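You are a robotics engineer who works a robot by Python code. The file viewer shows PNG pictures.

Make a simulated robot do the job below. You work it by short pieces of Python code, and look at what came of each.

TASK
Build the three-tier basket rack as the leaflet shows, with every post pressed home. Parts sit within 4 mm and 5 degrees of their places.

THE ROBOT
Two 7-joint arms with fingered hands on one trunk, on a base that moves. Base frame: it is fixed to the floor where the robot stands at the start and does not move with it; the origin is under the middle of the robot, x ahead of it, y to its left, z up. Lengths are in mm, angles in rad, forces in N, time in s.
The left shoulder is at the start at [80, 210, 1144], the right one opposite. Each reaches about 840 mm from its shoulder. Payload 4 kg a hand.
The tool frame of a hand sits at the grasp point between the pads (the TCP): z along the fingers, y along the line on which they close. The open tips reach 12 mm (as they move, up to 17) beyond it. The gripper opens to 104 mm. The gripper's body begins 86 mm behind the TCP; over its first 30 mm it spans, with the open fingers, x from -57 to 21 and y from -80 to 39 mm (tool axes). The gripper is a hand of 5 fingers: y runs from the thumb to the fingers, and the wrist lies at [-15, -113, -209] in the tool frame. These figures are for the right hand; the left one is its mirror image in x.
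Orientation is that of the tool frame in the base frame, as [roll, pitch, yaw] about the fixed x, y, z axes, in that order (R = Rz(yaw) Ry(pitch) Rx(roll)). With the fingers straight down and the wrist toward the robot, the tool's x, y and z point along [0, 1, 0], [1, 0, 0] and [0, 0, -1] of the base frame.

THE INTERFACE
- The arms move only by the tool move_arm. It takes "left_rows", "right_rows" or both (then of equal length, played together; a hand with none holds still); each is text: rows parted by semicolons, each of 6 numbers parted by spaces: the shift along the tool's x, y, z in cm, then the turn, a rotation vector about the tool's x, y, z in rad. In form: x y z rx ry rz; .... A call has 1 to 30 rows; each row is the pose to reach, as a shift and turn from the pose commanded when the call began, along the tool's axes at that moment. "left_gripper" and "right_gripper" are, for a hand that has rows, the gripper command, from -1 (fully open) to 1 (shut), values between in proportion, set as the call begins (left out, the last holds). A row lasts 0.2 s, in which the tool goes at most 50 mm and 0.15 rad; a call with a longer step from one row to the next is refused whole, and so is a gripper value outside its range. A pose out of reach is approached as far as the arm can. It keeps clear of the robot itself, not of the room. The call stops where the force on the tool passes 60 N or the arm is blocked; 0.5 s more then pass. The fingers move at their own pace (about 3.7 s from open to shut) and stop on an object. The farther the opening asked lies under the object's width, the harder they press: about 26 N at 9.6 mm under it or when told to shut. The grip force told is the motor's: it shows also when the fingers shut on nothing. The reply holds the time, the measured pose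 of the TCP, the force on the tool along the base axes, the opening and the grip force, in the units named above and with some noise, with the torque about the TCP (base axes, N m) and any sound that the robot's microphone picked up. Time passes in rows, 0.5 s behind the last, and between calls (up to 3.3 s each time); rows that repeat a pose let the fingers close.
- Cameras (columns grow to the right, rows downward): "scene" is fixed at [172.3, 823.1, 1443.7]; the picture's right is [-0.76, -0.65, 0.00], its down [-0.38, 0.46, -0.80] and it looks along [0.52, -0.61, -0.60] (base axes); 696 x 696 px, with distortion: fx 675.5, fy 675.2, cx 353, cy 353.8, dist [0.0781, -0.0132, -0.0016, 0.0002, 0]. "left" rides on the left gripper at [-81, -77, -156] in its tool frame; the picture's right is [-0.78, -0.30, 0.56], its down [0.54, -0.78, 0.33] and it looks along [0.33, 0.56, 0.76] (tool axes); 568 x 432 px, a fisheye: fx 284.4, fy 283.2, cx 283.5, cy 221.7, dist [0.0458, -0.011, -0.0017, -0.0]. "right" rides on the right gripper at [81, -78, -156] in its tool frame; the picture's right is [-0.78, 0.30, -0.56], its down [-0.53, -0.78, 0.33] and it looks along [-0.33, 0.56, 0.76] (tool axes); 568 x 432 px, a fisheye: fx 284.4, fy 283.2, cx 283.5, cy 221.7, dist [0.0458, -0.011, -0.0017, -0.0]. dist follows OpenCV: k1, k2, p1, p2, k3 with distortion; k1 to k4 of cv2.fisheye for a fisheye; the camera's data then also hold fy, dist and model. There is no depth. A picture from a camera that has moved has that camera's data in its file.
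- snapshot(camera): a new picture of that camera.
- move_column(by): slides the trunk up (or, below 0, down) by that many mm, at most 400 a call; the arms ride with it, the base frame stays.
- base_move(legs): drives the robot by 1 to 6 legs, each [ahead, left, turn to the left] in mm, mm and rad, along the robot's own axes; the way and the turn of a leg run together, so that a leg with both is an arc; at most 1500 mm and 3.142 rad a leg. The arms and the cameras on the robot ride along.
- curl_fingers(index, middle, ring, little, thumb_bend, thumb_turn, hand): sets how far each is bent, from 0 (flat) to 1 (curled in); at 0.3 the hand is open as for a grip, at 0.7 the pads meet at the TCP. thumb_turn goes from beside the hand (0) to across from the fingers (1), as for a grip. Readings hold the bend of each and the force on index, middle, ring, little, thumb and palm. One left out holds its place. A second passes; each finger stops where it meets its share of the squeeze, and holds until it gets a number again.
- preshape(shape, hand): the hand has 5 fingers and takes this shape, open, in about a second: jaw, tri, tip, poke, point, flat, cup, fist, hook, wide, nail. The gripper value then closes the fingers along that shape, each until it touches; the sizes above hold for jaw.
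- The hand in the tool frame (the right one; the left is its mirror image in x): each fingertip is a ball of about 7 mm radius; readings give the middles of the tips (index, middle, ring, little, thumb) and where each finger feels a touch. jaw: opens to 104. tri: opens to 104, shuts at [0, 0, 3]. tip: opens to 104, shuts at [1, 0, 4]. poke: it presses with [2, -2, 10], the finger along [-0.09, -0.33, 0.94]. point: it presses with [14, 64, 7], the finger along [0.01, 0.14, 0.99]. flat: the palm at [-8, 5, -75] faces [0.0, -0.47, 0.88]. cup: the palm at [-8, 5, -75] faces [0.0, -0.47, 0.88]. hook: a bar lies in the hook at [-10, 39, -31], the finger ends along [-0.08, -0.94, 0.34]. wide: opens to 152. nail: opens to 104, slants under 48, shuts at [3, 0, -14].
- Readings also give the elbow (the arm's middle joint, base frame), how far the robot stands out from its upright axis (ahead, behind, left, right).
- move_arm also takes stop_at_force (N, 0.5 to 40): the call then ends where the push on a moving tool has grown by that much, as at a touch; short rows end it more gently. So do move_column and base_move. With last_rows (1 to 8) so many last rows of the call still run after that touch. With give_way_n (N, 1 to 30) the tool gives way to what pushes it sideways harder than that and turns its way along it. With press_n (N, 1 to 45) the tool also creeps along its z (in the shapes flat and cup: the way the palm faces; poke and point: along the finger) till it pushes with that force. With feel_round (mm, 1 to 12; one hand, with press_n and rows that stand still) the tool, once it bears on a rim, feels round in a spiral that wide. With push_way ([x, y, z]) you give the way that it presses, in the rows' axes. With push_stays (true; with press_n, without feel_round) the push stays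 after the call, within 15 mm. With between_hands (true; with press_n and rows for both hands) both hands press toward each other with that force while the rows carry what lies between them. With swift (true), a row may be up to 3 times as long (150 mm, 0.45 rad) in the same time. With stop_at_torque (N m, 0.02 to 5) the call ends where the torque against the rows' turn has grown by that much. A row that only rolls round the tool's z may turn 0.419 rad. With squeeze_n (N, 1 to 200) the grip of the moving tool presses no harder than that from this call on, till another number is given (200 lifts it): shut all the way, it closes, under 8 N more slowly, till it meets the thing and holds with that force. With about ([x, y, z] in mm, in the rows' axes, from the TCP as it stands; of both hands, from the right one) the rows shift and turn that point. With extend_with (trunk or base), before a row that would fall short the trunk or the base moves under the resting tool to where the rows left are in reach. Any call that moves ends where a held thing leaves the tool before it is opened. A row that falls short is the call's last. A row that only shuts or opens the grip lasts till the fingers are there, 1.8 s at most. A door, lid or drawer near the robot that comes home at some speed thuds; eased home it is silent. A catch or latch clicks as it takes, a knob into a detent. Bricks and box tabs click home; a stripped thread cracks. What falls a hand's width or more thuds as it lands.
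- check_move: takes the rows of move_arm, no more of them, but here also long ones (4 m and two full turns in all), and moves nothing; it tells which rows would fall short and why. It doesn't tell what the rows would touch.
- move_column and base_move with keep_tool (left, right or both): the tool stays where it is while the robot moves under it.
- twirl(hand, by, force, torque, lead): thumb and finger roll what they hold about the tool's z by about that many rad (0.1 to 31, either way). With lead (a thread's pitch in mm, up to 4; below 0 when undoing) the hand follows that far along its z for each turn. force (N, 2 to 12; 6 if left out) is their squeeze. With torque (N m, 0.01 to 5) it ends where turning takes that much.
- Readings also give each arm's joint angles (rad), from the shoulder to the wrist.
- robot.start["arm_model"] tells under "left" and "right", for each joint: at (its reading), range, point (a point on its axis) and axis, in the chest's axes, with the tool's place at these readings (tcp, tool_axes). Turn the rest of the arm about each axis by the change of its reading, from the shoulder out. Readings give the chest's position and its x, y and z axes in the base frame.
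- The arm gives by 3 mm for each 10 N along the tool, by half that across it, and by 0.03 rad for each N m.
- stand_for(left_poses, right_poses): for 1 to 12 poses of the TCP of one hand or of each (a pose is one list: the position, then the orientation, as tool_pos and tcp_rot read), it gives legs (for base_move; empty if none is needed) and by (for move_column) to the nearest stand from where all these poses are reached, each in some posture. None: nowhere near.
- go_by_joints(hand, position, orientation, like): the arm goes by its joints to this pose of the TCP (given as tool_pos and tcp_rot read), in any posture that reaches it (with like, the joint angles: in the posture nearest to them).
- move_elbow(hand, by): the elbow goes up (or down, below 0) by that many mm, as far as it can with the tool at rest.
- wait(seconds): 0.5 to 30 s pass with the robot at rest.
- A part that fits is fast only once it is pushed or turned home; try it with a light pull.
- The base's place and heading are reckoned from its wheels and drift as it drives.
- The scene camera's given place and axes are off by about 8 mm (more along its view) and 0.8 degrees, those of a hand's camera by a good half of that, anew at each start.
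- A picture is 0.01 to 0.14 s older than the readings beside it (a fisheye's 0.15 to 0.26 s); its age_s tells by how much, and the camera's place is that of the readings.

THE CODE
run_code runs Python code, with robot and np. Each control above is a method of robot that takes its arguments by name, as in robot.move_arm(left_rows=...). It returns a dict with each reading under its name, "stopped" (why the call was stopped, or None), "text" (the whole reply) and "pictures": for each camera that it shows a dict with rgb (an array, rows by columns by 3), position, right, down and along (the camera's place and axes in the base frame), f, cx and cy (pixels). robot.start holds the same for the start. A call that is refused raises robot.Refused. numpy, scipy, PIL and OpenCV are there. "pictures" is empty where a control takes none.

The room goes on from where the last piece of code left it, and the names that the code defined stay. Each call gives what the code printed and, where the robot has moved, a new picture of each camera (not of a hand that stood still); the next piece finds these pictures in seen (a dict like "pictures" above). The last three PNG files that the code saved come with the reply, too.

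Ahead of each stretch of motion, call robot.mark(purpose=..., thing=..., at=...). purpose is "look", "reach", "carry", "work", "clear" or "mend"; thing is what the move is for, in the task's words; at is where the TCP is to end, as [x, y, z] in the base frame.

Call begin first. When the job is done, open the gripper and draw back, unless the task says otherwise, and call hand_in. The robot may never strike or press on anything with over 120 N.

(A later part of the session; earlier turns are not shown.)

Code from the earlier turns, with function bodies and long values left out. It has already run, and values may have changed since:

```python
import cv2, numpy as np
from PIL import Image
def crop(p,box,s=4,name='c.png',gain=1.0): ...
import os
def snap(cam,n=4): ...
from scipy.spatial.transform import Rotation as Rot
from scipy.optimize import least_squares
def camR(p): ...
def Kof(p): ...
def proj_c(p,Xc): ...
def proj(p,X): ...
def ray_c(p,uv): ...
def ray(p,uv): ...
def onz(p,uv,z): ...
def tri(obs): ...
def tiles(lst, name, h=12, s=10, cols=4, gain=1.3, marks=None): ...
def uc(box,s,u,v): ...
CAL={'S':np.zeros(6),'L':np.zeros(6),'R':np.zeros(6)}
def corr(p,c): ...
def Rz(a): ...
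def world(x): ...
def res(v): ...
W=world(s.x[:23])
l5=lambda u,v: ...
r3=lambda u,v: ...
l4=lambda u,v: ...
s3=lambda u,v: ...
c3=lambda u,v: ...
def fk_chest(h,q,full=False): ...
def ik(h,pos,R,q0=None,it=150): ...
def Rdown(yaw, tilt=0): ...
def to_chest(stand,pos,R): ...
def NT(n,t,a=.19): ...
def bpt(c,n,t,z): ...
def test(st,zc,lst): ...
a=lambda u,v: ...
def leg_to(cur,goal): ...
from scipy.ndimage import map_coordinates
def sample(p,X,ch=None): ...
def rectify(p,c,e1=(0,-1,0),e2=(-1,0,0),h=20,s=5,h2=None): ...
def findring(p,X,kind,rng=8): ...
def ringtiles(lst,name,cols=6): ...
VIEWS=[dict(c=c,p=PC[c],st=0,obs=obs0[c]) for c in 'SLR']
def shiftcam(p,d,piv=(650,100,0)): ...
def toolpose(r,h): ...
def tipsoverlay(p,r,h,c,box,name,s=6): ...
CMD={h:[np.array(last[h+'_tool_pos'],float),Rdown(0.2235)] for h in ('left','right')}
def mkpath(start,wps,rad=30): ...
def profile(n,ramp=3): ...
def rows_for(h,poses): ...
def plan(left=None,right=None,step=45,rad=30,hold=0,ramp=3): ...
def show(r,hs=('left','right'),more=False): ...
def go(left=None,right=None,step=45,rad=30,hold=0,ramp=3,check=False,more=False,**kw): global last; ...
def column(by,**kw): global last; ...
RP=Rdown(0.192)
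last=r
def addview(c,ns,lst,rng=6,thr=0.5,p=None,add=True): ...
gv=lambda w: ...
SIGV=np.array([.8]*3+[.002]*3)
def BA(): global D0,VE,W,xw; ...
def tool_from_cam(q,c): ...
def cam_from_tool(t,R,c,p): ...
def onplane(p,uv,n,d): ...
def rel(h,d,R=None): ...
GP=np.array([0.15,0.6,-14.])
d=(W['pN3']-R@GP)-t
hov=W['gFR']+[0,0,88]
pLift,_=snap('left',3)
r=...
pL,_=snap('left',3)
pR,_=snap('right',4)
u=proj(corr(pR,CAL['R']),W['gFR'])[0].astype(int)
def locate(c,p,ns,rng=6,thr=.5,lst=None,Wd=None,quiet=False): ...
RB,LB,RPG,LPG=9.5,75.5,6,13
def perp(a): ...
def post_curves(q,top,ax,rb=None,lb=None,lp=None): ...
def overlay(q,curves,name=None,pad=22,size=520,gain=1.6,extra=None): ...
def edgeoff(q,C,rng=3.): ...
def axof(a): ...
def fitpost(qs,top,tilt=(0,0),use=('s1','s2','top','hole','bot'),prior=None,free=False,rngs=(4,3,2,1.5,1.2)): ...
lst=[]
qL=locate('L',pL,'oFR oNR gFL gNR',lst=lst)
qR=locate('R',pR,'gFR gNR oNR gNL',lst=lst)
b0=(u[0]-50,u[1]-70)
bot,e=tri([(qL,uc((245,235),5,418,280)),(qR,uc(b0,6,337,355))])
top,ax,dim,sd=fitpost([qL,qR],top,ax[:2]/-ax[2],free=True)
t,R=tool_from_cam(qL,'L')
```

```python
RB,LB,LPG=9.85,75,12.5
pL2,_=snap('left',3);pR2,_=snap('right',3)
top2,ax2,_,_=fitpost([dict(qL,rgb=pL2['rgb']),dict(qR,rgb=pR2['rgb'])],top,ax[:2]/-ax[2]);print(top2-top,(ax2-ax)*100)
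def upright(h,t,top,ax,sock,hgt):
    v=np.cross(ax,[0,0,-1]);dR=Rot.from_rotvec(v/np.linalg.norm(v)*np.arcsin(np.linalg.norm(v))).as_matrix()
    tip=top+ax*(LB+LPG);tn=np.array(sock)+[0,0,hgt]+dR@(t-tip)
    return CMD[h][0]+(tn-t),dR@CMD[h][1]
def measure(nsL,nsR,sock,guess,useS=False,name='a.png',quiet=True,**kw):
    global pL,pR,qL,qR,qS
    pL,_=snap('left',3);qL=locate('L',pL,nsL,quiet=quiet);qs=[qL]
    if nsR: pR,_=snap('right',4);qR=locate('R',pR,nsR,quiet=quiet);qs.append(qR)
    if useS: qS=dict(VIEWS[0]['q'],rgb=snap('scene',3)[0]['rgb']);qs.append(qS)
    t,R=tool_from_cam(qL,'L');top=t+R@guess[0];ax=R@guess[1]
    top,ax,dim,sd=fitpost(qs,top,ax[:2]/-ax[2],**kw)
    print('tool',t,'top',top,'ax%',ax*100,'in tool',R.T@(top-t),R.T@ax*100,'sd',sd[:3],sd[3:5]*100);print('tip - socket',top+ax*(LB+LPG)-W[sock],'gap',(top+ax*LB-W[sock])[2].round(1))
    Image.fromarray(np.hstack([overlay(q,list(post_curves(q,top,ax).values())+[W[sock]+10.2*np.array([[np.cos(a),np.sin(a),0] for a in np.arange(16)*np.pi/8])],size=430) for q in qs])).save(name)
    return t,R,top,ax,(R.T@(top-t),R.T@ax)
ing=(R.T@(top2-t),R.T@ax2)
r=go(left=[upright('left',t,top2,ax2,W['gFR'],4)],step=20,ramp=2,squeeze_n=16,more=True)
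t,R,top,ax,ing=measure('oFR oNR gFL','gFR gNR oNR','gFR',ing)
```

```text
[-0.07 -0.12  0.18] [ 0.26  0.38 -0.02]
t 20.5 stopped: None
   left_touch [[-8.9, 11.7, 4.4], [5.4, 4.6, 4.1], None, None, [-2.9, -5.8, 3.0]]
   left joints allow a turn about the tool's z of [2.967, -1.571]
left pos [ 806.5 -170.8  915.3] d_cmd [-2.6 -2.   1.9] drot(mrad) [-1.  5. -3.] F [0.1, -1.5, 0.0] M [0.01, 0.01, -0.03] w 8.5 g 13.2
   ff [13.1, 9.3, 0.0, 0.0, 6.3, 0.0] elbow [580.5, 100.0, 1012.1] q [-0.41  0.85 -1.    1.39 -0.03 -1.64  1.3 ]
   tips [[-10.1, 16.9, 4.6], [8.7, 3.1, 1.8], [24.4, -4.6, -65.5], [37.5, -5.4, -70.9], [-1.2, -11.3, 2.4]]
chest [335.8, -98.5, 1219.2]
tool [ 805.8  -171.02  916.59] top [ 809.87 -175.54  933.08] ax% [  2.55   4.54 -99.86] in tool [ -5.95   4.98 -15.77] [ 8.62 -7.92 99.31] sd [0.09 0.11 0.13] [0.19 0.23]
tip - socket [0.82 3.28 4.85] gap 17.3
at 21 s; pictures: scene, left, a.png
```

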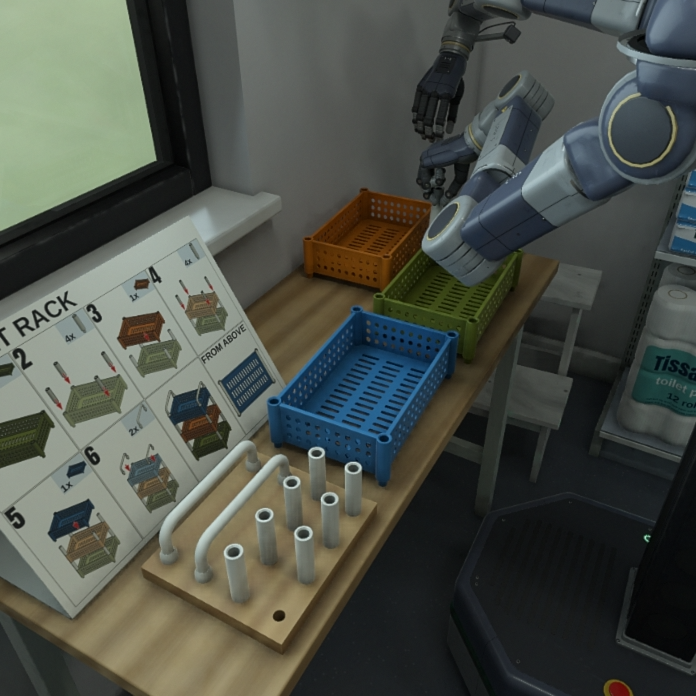

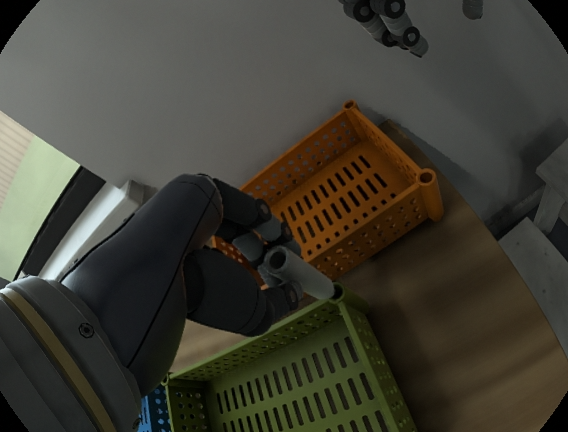

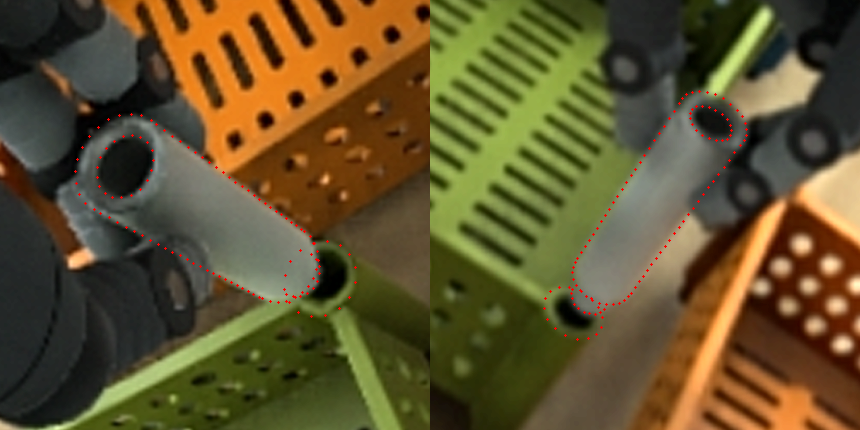

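```python
t,R,top,ax,ing=measure('oFR oNR gFL','gFR gNR oNR','gFR',ing)
w1=upright('left',t,top,ax,W['gFR'],3);w2=(w1[0]+[0,0,-17],w1[1])
r=go(left=[w1,w2],step=5,ramp=1,rad=1,stop_at_force=5,more=True)
print(r['text'][:300])
t,R,top,ax,ing=measure('oFR oNR gFL','gNR oNR','gFR',ing)
```

```text
tool [ 805.8  -171.02  916.59] top [ 809.9  -175.52  933.05] ax% [  2.35   4.39 -99.88] in tool [ -5.93   5.01 -15.74] [ 8.51 -8.14 99.3 ] sd [0.08 0.11 0.13] [0.19 0.23]
tip - socket [0.67 3.17 4.81] gap 17.3
t 23.0 stopped: stopped in row 8 (left hand): the force on the tool changed by as much as was asked; the commanded pose now lies on the row's line, as far along as the tool got
   left_touch [[-8.2, 12.1, 4.4], [5.1, 3.4, 4.9], None, None, [-2.6, -5.6, 1.9]]
   left joints allow a turn about the tool's z of [2.967, -1.571]
   heard snap
   stopped in row 8 (left hand) the force on the tool changed by as much as was asked; the commanded pose now lies on the row's line, as far along as the tool got
left pos [ 807.7 -169.   900.8] d_cmd [-2.4 -0.1  6.2] drot(mrad) [ 4. -3. -3.] F [-1.0, -0.1, -0.2] M [0.03, -0.04, 0.03] w 9.5 g 16.2
   ff [15.5, 13.7, 0.0, 0.1, 8.6, 0.0] elbow [577.0, 107.8, 1002.4] q [-0.38  0.82 -1.01  1.38 -0.02 -1.57  1.31]
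   tips [[-10.1, 15.6, 4.8], [9.3, 2.0, 1.6], [24.4, -4.6, -65.5], [37.5, -5.4, -70.9], [0.1, -10.8, -0.1]]
chest [335.7, -98.4, 1219.7]
time: 23.0
left_tool_pos: [807.7, -169.0, 900.8]
left_tcp_rot: [3.05, 0.084, 1.759]
left_force: [-1.0, -0.1, -0.2]
left_moment: [0.03, -0.04, 0.03]
left_width: 9.5
left_gripper_force: 16.2
left_shape: tri
left_bend: [0.62, 0.72, 1.0, 1.0, 0.65, 1.0]
left_finger forces: [15.5, 13.7, 0.0, 0.1, 8.6, 0.
tool [ 808.08 -170.65  901.11] top [ 811.79 -174.76  918.47] ax% [   0.08    0.56 -100.  ] in tool [ -6.13   4.38 -16.59] [ 8.73 -8.74 99.23] sd [0.08 0.1  0.13] [0.18 0.2 ]
tip - socket [ 0.58  0.58 -9.87] gap 2.6
at 23 s; pictures: scene, left, a.png
```

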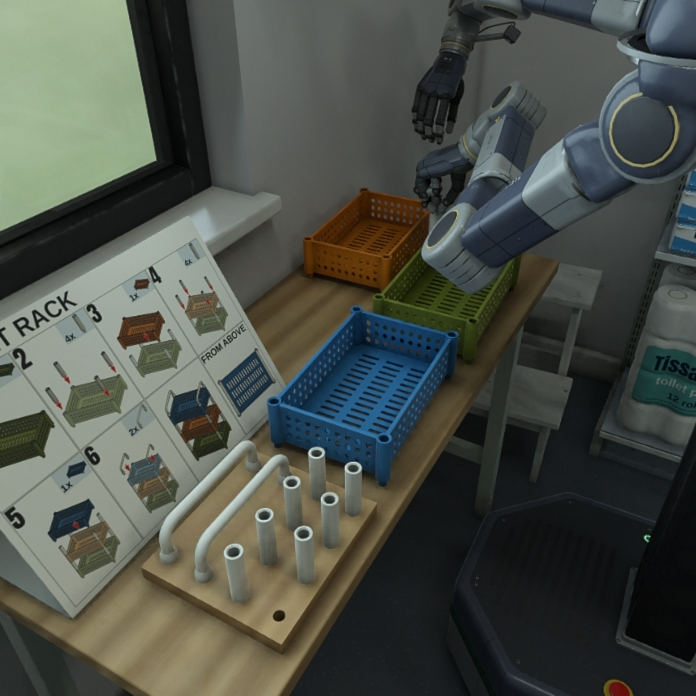

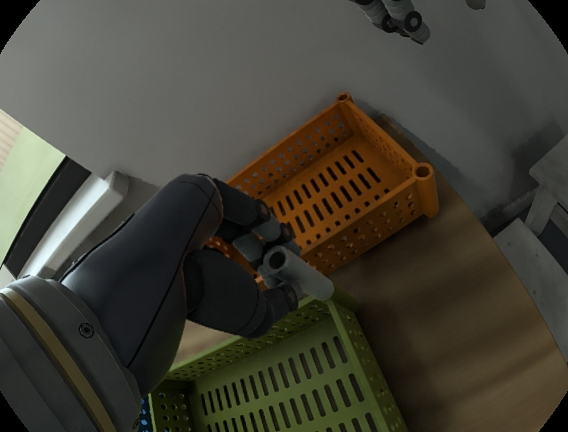

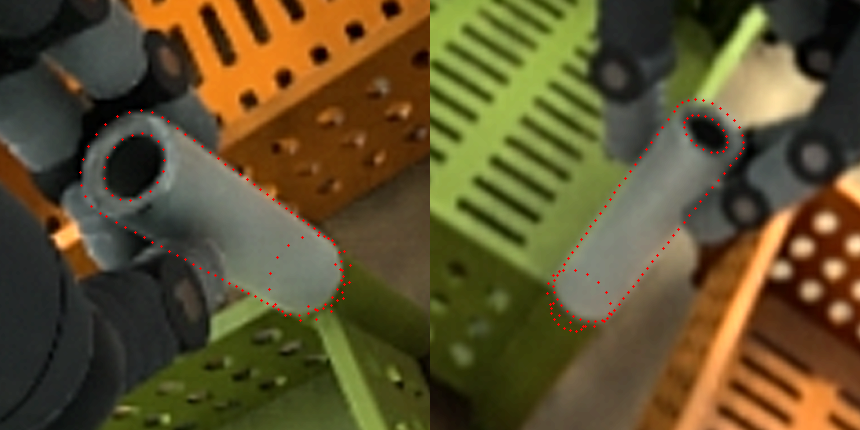

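```python
robot.mark(purpose='work',thing='post',at=(t-[0,0,2]).round().tolist())
r=go(left=[rel('left',[0,0,-8])],step=2.1,ramp=1,stop_at_force=12,more=True)
t,R,top,ax,ing=measure('oFR oNR gFL','gNR oNR','gFR',ing,quiet=False)
```

```text
t 24.7 stopped: stopped in row 5 (left hand): the force on the tool changed by as much as was asked; the commanded pose now lies on the row's line, as far along as the tool got
   left_touch [[-7.6, 12.0, 3.9], [5.5, 3.6, 5.4], None, None, [-2.3, -5.9, 2.1]]
   left joints allow a turn about the tool's z of [2.967, -1.571]
   stopped in row 5 (left hand) the force on the tool changed by as much as was asked; the commanded pose now lies on the row's line, as far along as the tool got
left pos [ 809.3 -170.8  900.5] d_cmd [ 1.6 -1.8  7.7] drot(mrad) [-4. -7. -4.] F [0.8, 0.7, 1.3] M [0.03, 0.01, -0.01] w 10.0 g 16.5
   ff [15.9, 13.6, 0.0, 0.0, 8.0, 0.0] elbow [573.4, 107.9, 1007.1] q [-0.38  0.81 -1.    1.39 -0.02 -1.57  1.31]
   tips [[-10.1, 15.6, 4.8], [9.1, 1.6, 1.4], [24.4, -4.6, -65.5], [37.5, -5.4, -70.9], [0.1, -10.8, -0.1]]
chest [335.7, -98.7, 1219.6]
L oFR [2.25 0.  ] 0.59 | L oNR [ 1.  -0.5] 0.84 | L gFL [-3.75  6.  ] 0.19 | 
  fix [ 0.1  0.5  0.3 -1.   0.3  0.8] res [ 0.2  0.1 -0.2  0. ]
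R gNR [0.25 1.  ] 0.74 | R oNR [-1.25  0.  ] 0.8 | 
  fix [ 0.5  0.5 -0.5  0.1  0.  -1.6] res [-0.5 -0.1  0.5  0.2]
tool [ 808.31 -170.9   901.2 ] top [ 812.03 -174.76  918.28] ax% [  -0.05    0.43 -100.  ] in tool [ -6.     4.41 -16.28] [ 9.39 -8.89 99.16] sd [0.08 0.1  0.13] [0.18 0.21]
tip - socket [  0.7    0.46 -10.06] gap 2.4
at 25 s; pictures: scene, a.png
```

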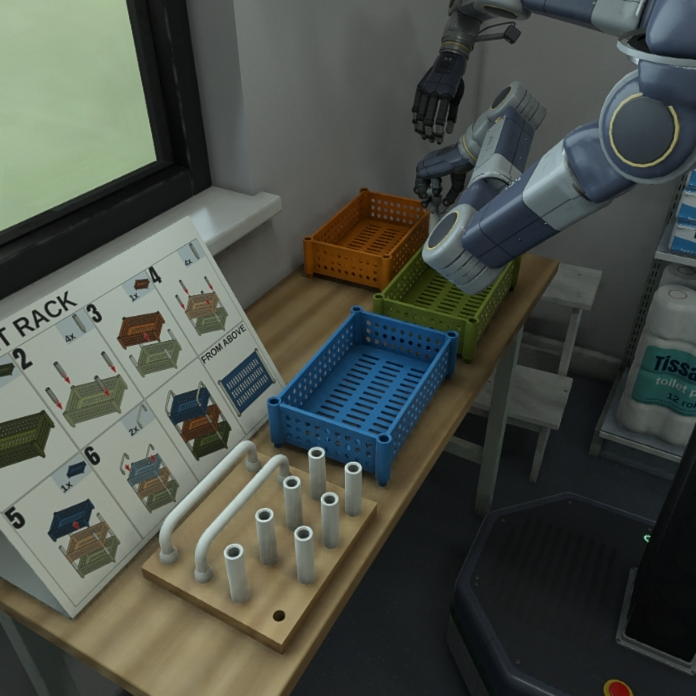

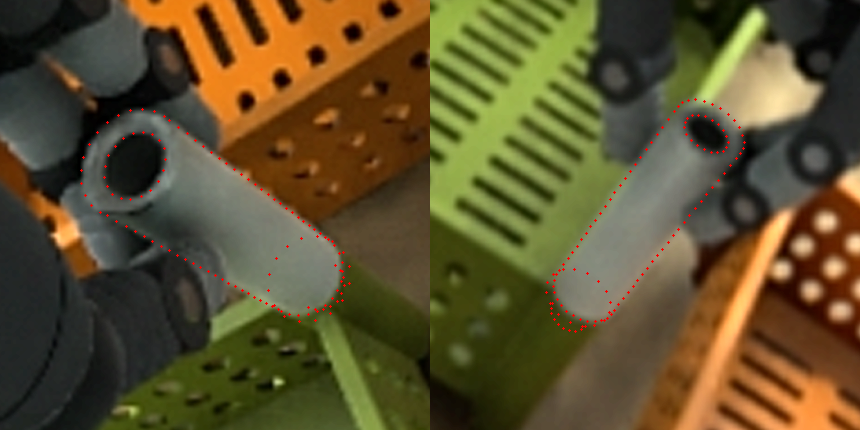

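```python
pRb=pR;pSb,_=snap('scene',4)
r=go(left=[rel('left',[0,0,3.5])],step=2.1,ramp=1,hold=2,more=True)
t,R,top,ax,ing=measure('oFR oNR','gNR oNR','gFR',ing)
pSa,_=snap('scene',4)
def diffimg(a,b,box,s=5):
    A=crop(a,box,s,'t.png',1.8);Bq=crop(b,box,s,'t.png',1.8);D=np.clip(128+3*(Bq.astype(int)-A),0,255).astype(np.uint8);os.remove('t.png');return np.hstack([A,Bq,D])
Image.fromarray(diffimg(pRb,pR,(165,80,265,180),4)).save('b.png')
```

```text
t 25.6 stopped: None
   left_mean force [0.11, 0.06, -1.02]
   left_touch [[-7.9, 11.7, 3.9], [5.0, 3.3, 5.4], None, None, [-1.7, -6.4, 1.7]]
   right_mean force [0.17, 0.13, 0.18]
   left joints allow a turn about the tool's z of [2.967, -1.571]
left pos [ 806.5 -169.6  902.7] d_cmd [-2.8  1.2 -1.3] drot(mrad) [-1.  8. -3.] F [0.1, -0.1, -0.6] M [-0.02, -0.02, -0.03] w 9.7 g 15.8
   ff [15.7, 14.4, 0.1, 0.0, 7.8, 0.1] elbow [577.3, 106.1, 1003.6] q [-0.38  0.82 -1.    1.39 -0.01 -1.58  1.31]
   tips [[-10.1, 15.6, 4.8], [9.4, 2.3, 1.9], [24.4, -4.6, -65.5], [37.5, -5.4, -70.9], [0.1, -10.8, -0.1]]
chest [335.8, -98.4, 1219.7]
tool [ 806.38 -169.55  902.42] top [ 810.03 -173.34  919.2 ] ax% [   0.25   -0.08 -100.  ] in tool [ -5.81   4.14 -16.06] [ 8.42 -7.43 99.37] sd [0.1  0.11 0.15] [0.2  0.23]
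tip - socket [-1.04  1.43 -9.15] gap 3.4
at 26 s; pictures: scene, a.png, b.png
```

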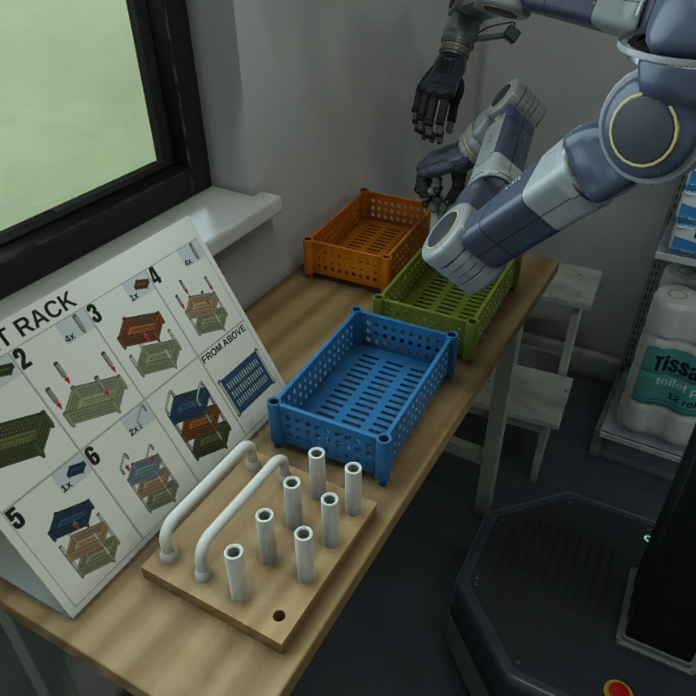

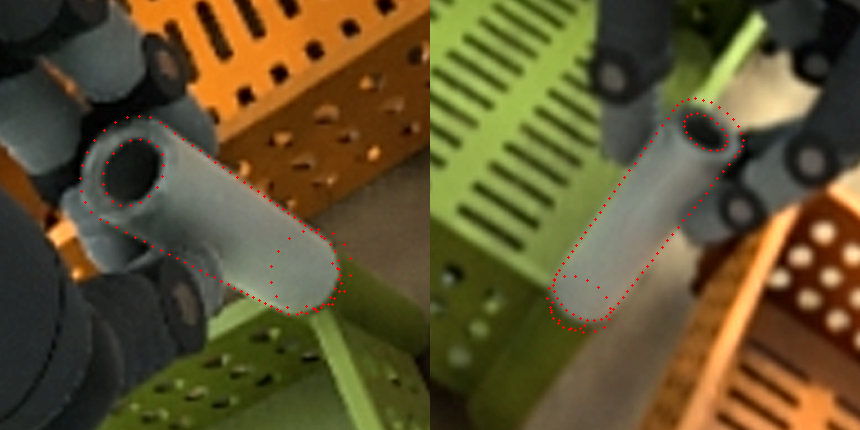

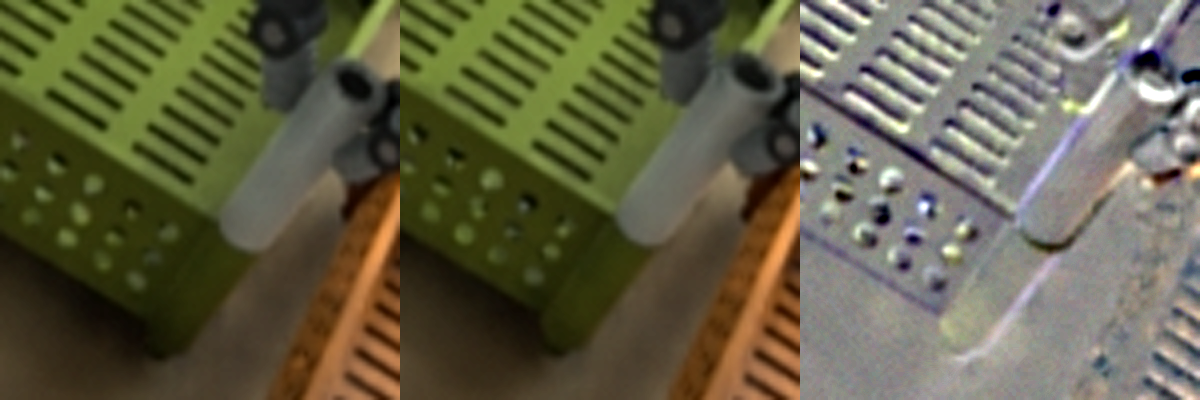

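```python
LEFTP=['pF3','pN2','pF2','pN1','pF1','pN0','pF0']
def sync(h,t=None): CMD[h][0]=np.array(last[h+'_tool_pos'] if t is None else t,float)
def release(dz=-1.5,w=36):
    robot.mark(purpose='clear',thing='post',at=(CMD['left'][0]+[0,0,45]).round().tolist())
    return go(left=[rel('left',[0,0,dz])],left_gripper=gv(w),hold=2)
def fetch(n,zc,via=None):
    sync('left');p=CMD['left'][0];h=W[n]+[0,0,22]
    robot.mark(purpose='reach',thing='post',at=(W[n]-[0,0,14]).round().tolist())
    return go(left=[([p[0],p[1],zc],CMD['left'][1])]+(via or [])+[([h[0],h[1],925],RP),(h,RP)],rad=30,left_gripper=gv(30))
GP=np.array([0.9,0.0,-14.])
def aim(n):
    global pL,qL
    pL,_=snap('left',3);qL=locate('L',pL,' '.join(LEFTP)+' bFL bNL',quiet=True);t,R=tool_from_cam(qL,'L')
    Y,uv,sc=findring(qL,W[n],'p',4);d=(Y-R@GP)-t;print('post',Y-W[n],sc,'move',d);return t,d
def grip(n,t,d,sq=10):
    sync('left',t)
    go(left=[rel('left',[d[0],d[1],-12]),rel('left',d)],step=18,ramp=2)
    r=go(left=[rel('left',[0,0,0])],left_gripper=1,squeeze_n=sq,more=True);LEFTP.remove(n);return r
r=release()
if r['left_width']>27:
    fetch('pF3',965)
    t,d=aim('pF3')
    if np.abs(d[:2]).max()<7: grip('pF3',t,d)
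pS,_=snap('scene',6);pR,_=snap('right',6);pL,_=snap('left',3)
qS=dict(VIEWS[0]['q'],rgb=pS['rgb']);qR=dict(VIEWS[-1]['q'],rgb=pR['rgb'])
top,ax,dim,sd=fitpost([qS,qR],W['gFR']+[0,0,76],free=True);print(top-W['gFR'],ax,dim,sd)
Image.fromarray(np.hstack([crop(pS,(405,180,465,260),8,'a.png',1.8),crop(pR,(200,85,260,165),8,'a.png',2)])).save('a.png');crop(pL,(220,190,380,350),4,'b.png',1.3);
```

```text
t 26.7 stopped: None
   left_mean force [-0.36, 0.03, -0.42]
   right_mean force [-0.36, 0.37, -0.29]
   left joints allow a turn about the tool's z of [2.967, -1.571]
left pos [ 806.9 -169.8  902.8] d_cmd [-2.4  1.   0.3] drot(mrad) [-1.  8. -3.] F [0.3, -0.9, -0.2] M [0.0, 0.02, 0.02] w 33.9 g 0.1
   ff [0.1, 0.0, 0.0, 0.0, 0.0, 0.0] elbow [577.3, 106.1, 1003.6] q [-0.38  0.82 -1.    1.39 -0.01 -1.58  1.31]
chest [337.1, -99.2, 1219.0]
t 32.3 stopped: None
   left joints allow a turn about the tool's z of [1.571, -3.84]
left pos [550.4 562.  873.3] d_cmd [ 0.8 -1.4 -0.9] drot(mrad) [-0.  7.  0.] F [-0.8, -0.2, 0.0] M [-0.02, -0.04, 0.01] w 30.1 g 0.1
   ff [0.0, 0.0, 0.0, 0.0, 0.1, 0.0] elbow [318.8, 298.5, 978.1] q [ 1.53  0.69 -0.58  1.28  0.9  -1.49 -0.93]
chest [334.8, -97.0, 1219.8]
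post [0.5 0.  0. ] 0.7790707349777222 move [  1.27  -1.12 -35.21]
t 33.2 stopped: None
   left joints allow a turn about the tool's z of [1.396, -3.665]
left pos [551.1 560.  837.7] d_cmd [ 0.9 -2.6 -0.5] drot(mrad) [-2.  6.  0.] F [-0.1, 0.3, 0.2] M [0.03, -0.01, 0.01] w 30.1 g 0.1
   ff [0.0, 0.0, 0.0, 0.0, 0.0, 0.0] elbow [319.6, 287.7, 971.1] q [ 1.54  0.65 -0.61  1.23  0.9  -1.41 -0.98]
chest [334.8, -96.9, 1220.2]
t 34.9 stopped: None
   left_mean force [0.23, 0.21, 0.21]
   left_touch [[-4.5, 8.0, 3.7], [5.9, 9.3, 4.0], None, None, [1.1, -9.1, 3.2]]
   right_mean force [-0.01, -0.04, 0.2]
   left joints allow a turn about the tool's z of [1.396, -3.665]
left pos [551.  560.1 837.6] d_cmd [ 0.8 -2.5 -0.6] drot(mrad) [-2.  6.  0.] F [0.5, 0.8, -0.2] M [-0.02, -0.01, 0.0] w 13.4 g 6.8
   ff [2.2, 3.3, 0.0, 0.1, 5.2, 0.0] elbow [319.6, 287.7, 971.1] q [ 1.54  0.65 -0.61  1.23  0.9  -1.41 -0.98]
   tips [[-8.4, 12.3, 3.9], [9.1, 13.6, 4.0], [24.8, -6.7, -59.8], [35.9, -7.7, -64.6], [-1.5, -15.3, 2.5]]
chest [334.8, -97.0, 1220.2]
[ 0.41  0.75 76.69] [ 0.   -0.01 -1.  ] [ 9.79 75.26] [0.11 0.22 0.15 0.   0.01 0.06 0.28]
at 35 s; pictures: scene, left, a.png, b.png
```

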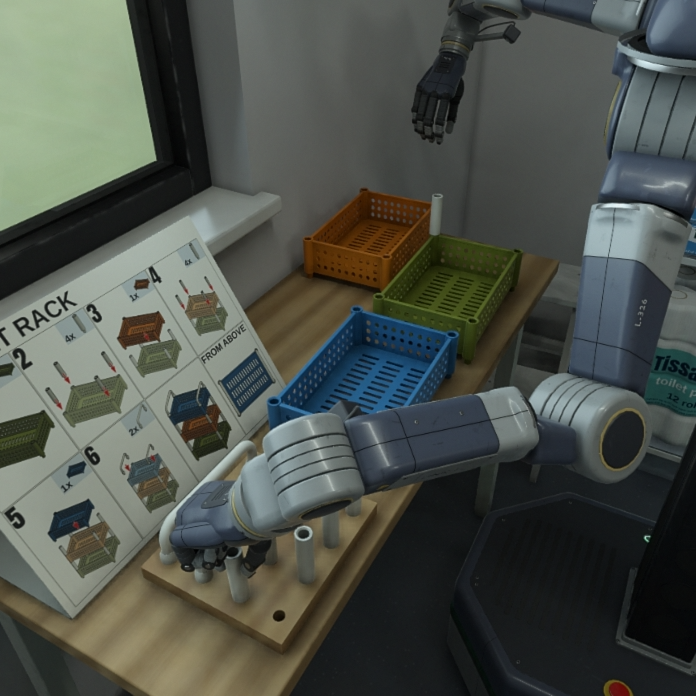

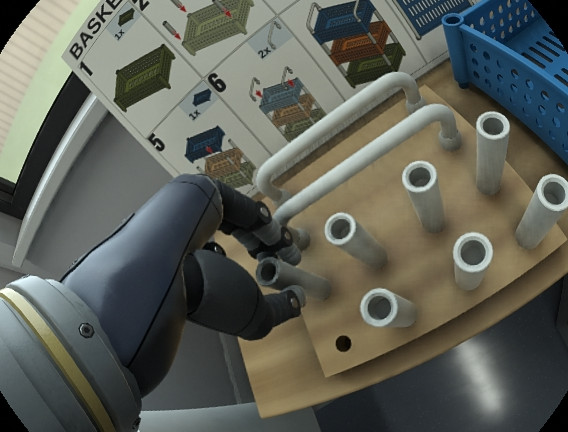

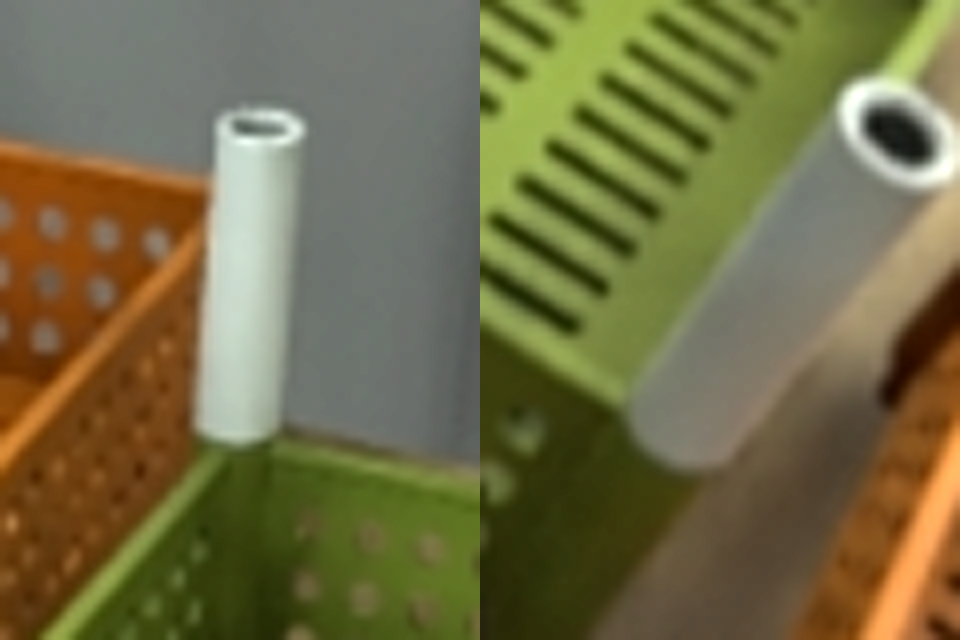

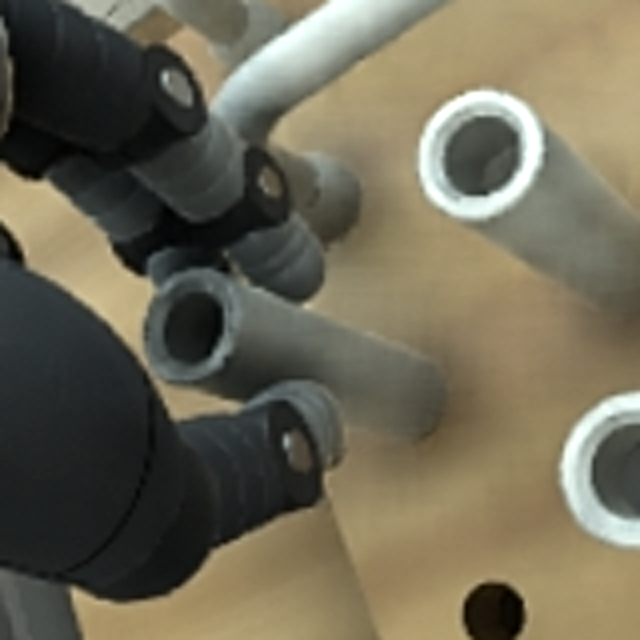

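```python
LB=75.7
def carry(sock,yaw,zc,check=False,hgt=9,via=None,**kw):
    sync('left');p=CMD['left'][0];Rn=Rdown(yaw);h=W[sock]+[0,0,LB+LPG-14+hgt]
    if not check: robot.mark(purpose='carry',thing='post',at=(W[sock]+[0,0,62]).round().tolist())
    return go(left=[([p[0],p[1],965],RP)]+(via or [])+[([h[0],h[1],zc],Rn),(h,Rn)],rad=30,check=check,more=True,**kw)
rc=carry('gNR',-.7,955,True)
if 'every row is in reach' in rc['text']:
    carry('gNR',-.7,955)
    ing0=(np.array([0.5,0,-14.]),np.array([0,0,1.]))
    t,R,top,ax,ing=measure('oFR oNR gNL','gNR oNR gNL','gNR',ing0,quiet=False)
```

```text
24 every row is in reach
left fingertips at the last pose, as now bent (base frame): [[661.0, -224.0, 921.0], [672.0, -212.0, 921.0], [667.0, -187.0, 984.0], [674.0, -178.0, 990.0], [644.0, -202.0, 922.0]]
t 40.9 stopped: None
   left_touch [[-3.4, 6.1, 4.2], [5.6, 7.1, 3.7], None, None, [1.0, -10.3, 2.2]]
   left joints allow a turn about the tool's z of [3.491, -0.873]
left pos [ 656.9 -209.3  926.2] d_cmd [1.  3.1 2.2] drot(mrad) [-5.  1. -3.] F [0.9, -0.3, -0.3] M [0.05, -0.03, 0.0] w 11.3 g 7.4
   ff [1.9, 4.9, 0.0, 0.0, 6.5, 0.0] elbow [551.7, 135.0, 985.0] q [-0.26  0.7  -1.12  1.82  0.3  -1.53  0.63]
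   tips [[-8.0, 11.4, 4.0], [8.9, 11.3, 2.7], [24.7, -4.9, -65.4], [36.7, -4.7, -71.4], [-0.3, -16.4, 2.6]]
chest [336.0, -98.2, 1220.3]
L oFR [-3.75  1.75] 0.19 | L oNR [2. 6.] 0.22 | L gNL [6. 6.] -1.0 | R gNR [-1.25  0.5 ] 0.72 | R oNR [-1.75 -0.75] 0.8 | R gNL [-1.25  1.25] 0.46 | 
  fix [ 0.8  0.4  0.1 -0.4  1.2 -1.6] res [-0.3  0.1  0.5 -0. ]
tool [ 656.13 -210.    925.27] top [ 656.65 -207.27  942.06] ax% [  0.94  -0.84 -99.99] in tool [  2.35  -1.34 -16.8 ] [ 0.39  1.13 99.99] sd [0.13 0.06 0.13] [0.25 0.16]
tip - socket [ 1.54  4.38 13.02] gap 25.5
at 41 s; pictures: scene, left, a.png
```

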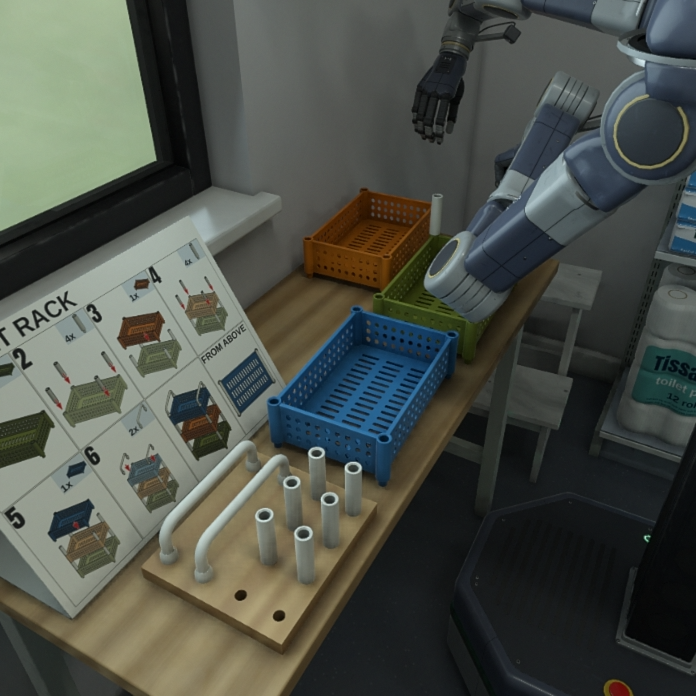

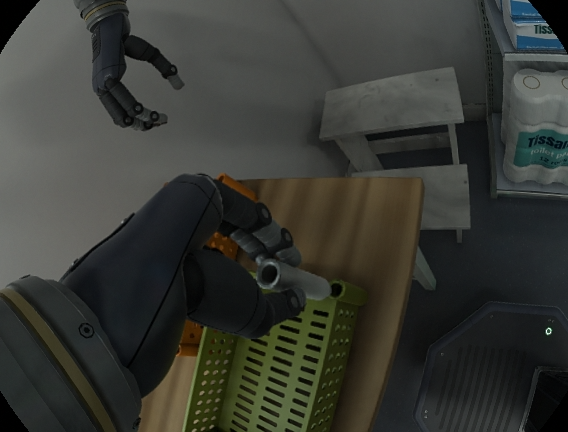

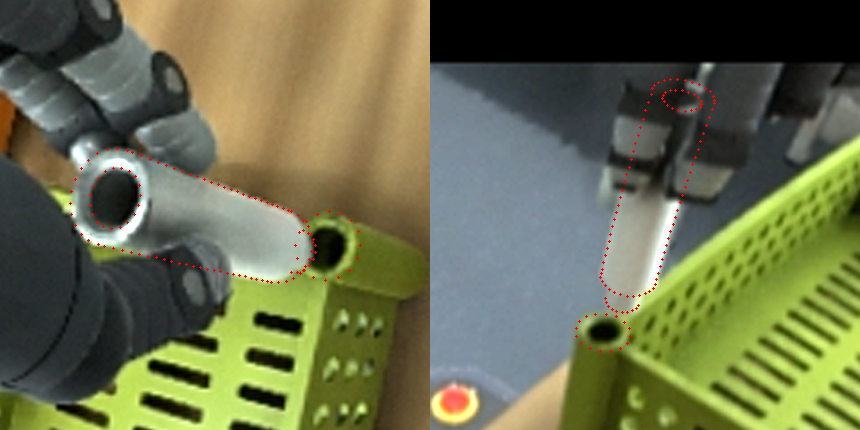

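```python
def circ(r):
    f=np.array(r['left_fingertips'])[[0,1,4]];A=2*(f[1:,:2]-f[0,:2]);b=(f[1:,:2]**2).sum(1)-(f[0,:2]**2).sum();return np.r_[np.linalg.solve(A,b),f[:,2].mean()]
def measure(nsL,nsR,sock,guess,useS=False,name='a.png',quiet=True,thr=.45,useR=('s1','s2','bot'),**kw):
    global pL,pR,qL,qR,qS
    pL,_=snap('left',3);qL=locate('L',pL,nsL,quiet=quiet,thr=thr);qs=[qL]
    if nsR: pR,_=snap('right',4);qR=locate('R',pR,nsR,quiet=quiet,thr=thr);qR['use']=useR;qs.append(qR)
    if useS: qS=dict(VIEWS[0]['q'],rgb=snap('scene',3)[0]['rgb'],use=('s1','s2','bot'));qs.append(qS)
    t,R=tool_from_cam(qL,'L');top=t+R@guess[0];ax=R@guess[1];c=t+R@circ(last)
    def prior(top,ax):
        v=c-top;return (v-ax*(v@ax))/0.2
    top,ax,dim,sd=fitpost(qs,top,ax[:2]/-ax[2],prior=prior,**kw)
    print('tool',t,'top',top,'ax%',ax*100,'in tool',R.T@(top-t),R.T@ax*100,'sd',sd[:3],sd[3:5]*100,'prior',prior(top,ax)*.2);print('tip - socket',top+ax*(LB+LPG)-W[sock],'gap',(top+ax*LB-W[sock])[2].round(1))
    Image.fromarray(np.hstack([overlay(q,list(post_curves(q,top,ax).values())+[W[sock]+10.2*np.array([[np.cos(a),np.sin(a),0] for a in np.arange(16)*np.pi/8])],size=480,pad=14) for q in qs])).save(name)
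    return t,R,top,ax,(R.T@(top-t),R.T@ax)
def fitpost(qs,top,tilt=(0,0),use=('s1','s2','top','hole','bot'),prior=None,free=False,rngs=(4,3,2,1.5,1.2)):
    x=np.r_[top,tilt,RB,LB];x00=x.copy()
    for rng in rngs:
        E=[]
        for q in qs:
            C=post_curves(q,x[:3],axof(x[3:5]),x[5],x[6]);e={k:edgeoff(q,C[k],rng) for k in q.get('use',use)}
            if 'top' not in e:
                for k in ('s1','s2'): e[k][2][:11]=False
            E.append(e)
        def res(x):
            r=[]
            for q,e in zip(qs,E):
                C=post_curves(q,x[:3],axof(x[3:5]),x[5],x[6])
                for k,(u,n,ok) in e.items(): r+=list(((proj(q,C[k])-u)*n).sum(1)[ok]/.4)
            r=np.array(r);r=np.sign(r)*np.sqrt(np.log1p(r*r))
            r=list(r)+list((x-x00)/np.array([10,10,10,.2,.2,1 if free else .05,3 if free else .05]))
            if prior: r+=list(prior(x[:3],axof(x[3:5])))
            return np.array(r)
        s=least_squares(res,x,x_scale=[1,1,1,.02,.02,.3,1]);x=s.x
    sd=np.sqrt(np.diag(np.linalg.inv(s.jac.T@s.jac)))
    return x[:3],axof(x[3:5]),x[5:],sd
print('left only');_=measure('gNR','','gNR',ing0,quiet=False)
t,R,top,ax,ing=measure('gNR','gNR','gNR',ing0,quiet=False)
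```

```text
left only
L gNR [0.5  1.25] 0.74 | 
  fix [ 0.6 -0.6  0.   0.9  0.8 -0.4] res [ 0.1 -0.1]
tool [ 655.82 -210.99  925.06] top [ 654.35 -208.66  944.19] ax% [  3.39  -0.37 -99.94] in tool [  0.72  -2.6  -19.14] [ 2.45  2.65 99.93] sd [0.24 0.07 0.3 ] [0.39 0.17] prior [ 0.   -1.17  0.  ]
tip - socket [ 1.4  3.4 15.2] gap 27.7
L gNR [0.5  1.25] 0.74 | 
  fix [ 0.6 -0.6  0.   0.9  0.8 -0.4] res [ 0.1 -0.1]
R gNR [-1.25  0.75] 0.72 | 
  fix [ 0.   0.3  0.2 -0.9  0.3 -0.4] res [0.  0.1]
tool [ 655.82 -210.99  925.06] top [ 654.62 -208.6   943.73] ax% [  3.97  -0.33 -99.92] in tool [  0.95  -2.44 -18.67] [ 2.85  3.06 99.91] sd [0.18 0.07 0.21] [0.32 0.16] prior [-0.37 -1.25 -0.01]
tip - socket [ 2.17  3.5  14.76] gap 27.2
at 41 s; pictures: a.png
```

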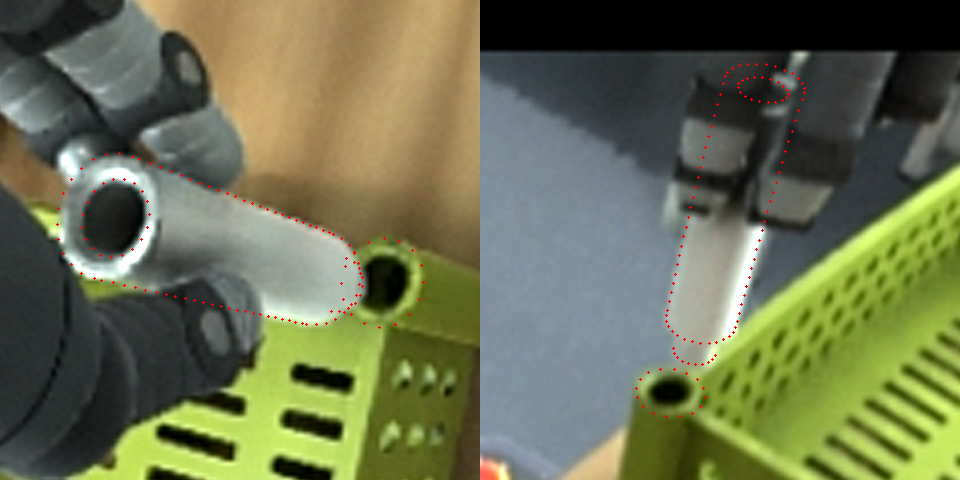

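```python
_circ=circ
def circ(r): return _circ(r)+[2.4,0.6,0]
t,R,top,ax,ing=measure('gNR','gNR','gNR',ing0,name='b.png')
def insert(sock,t,top,ax,F=9,depth=24):
    sync('left',t)
    w1=upright('left',t,top,ax,W[sock],3);w2=(w1[0]+[0,0,-depth],w1[1])
    robot.mark(purpose='work',thing='post',at=(w1[0]-[0,0,15.5]).round().tolist())
    return go(left=[w1,w2],step=5,ramp=1,rad=2,stop_at_force=F,more=True)
if np.linalg.norm((top+ax*(LB+LPG)-W['gNR'])[:2]-[1.8,3.6])<1.5:
    insert('gNR',t,top,ax)
    t,R,top,ax,ing=measure('','oNR','gNR',ing)
```

```text
tool [ 655.82 -210.99  925.06] top [ 656.53 -208.24  941.65] ax% [  1.44  -0.83 -99.99] in tool [  2.47  -1.21 -16.6 ] [ 0.83  1.46 99.99] sd [0.18 0.07 0.22] [0.33 0.16] prior [ 0.3  -0.07  0.  ]
tip - socket [ 1.86  3.42 12.62] gap 25.1
t 43.1 stopped: stopped in row 8 (left hand): the force on the tool changed by as much as was asked; the commanded pose now lies on the row's line, as far along as the tool got
   left_touch [[-4.9, 6.7, 3.7], [6.7, 7.7, 3.6], None, None, [1.2, -10.4, 3.1]]
   left joints allow a turn about the tool's z of [3.491, -1.047]
   heard snap
   stopped in row 8 (left hand) the force on the tool changed by as much as was asked; the commanded pose now lies on the row's line, as far along as the tool got
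left pos [ 657.2 -214.5  900.7] d_cmd [2.2 0.5 9.3] drot(mrad) [3. 3. 0.] F [-0.9, 1.2, 1.3] M [0.0, -0.03, 0.0] w 12.0 g 11.1
   ff [2.6, 6.6, 0.0, 0.1, 9.0, 0.1] elbow [542.7, 134.3, 976.6] q [-0.27  0.66 -1.14  1.76  0.27 -1.48  0.62]
   tips [[-8.3, 11.0, 3.5], [8.9, 11.3, 2.7], [24.7, -4.9, -65.4], [36.7, -4.7, -71.4], [-0.2, -15.1, 2.6]]
chest [336.0, -98.2, 1220.2]
tool [ 657.27 -213.85  901.59] top [ 658.69 -211.49  918.82] ax% [   0.27   -0.15 -100.  ] in tool [  2.74  -0.74 -17.21] [-0.03  2.11 99.98] sd [0.17 0.06 0.21] [0.3  0.16] prior [ 0.37 -0.09  0.  ]
tip - socket [  2.99   0.76 -10.22] gap 2.3
at 43 s; pictures: scene, left, b.png, a.png
```

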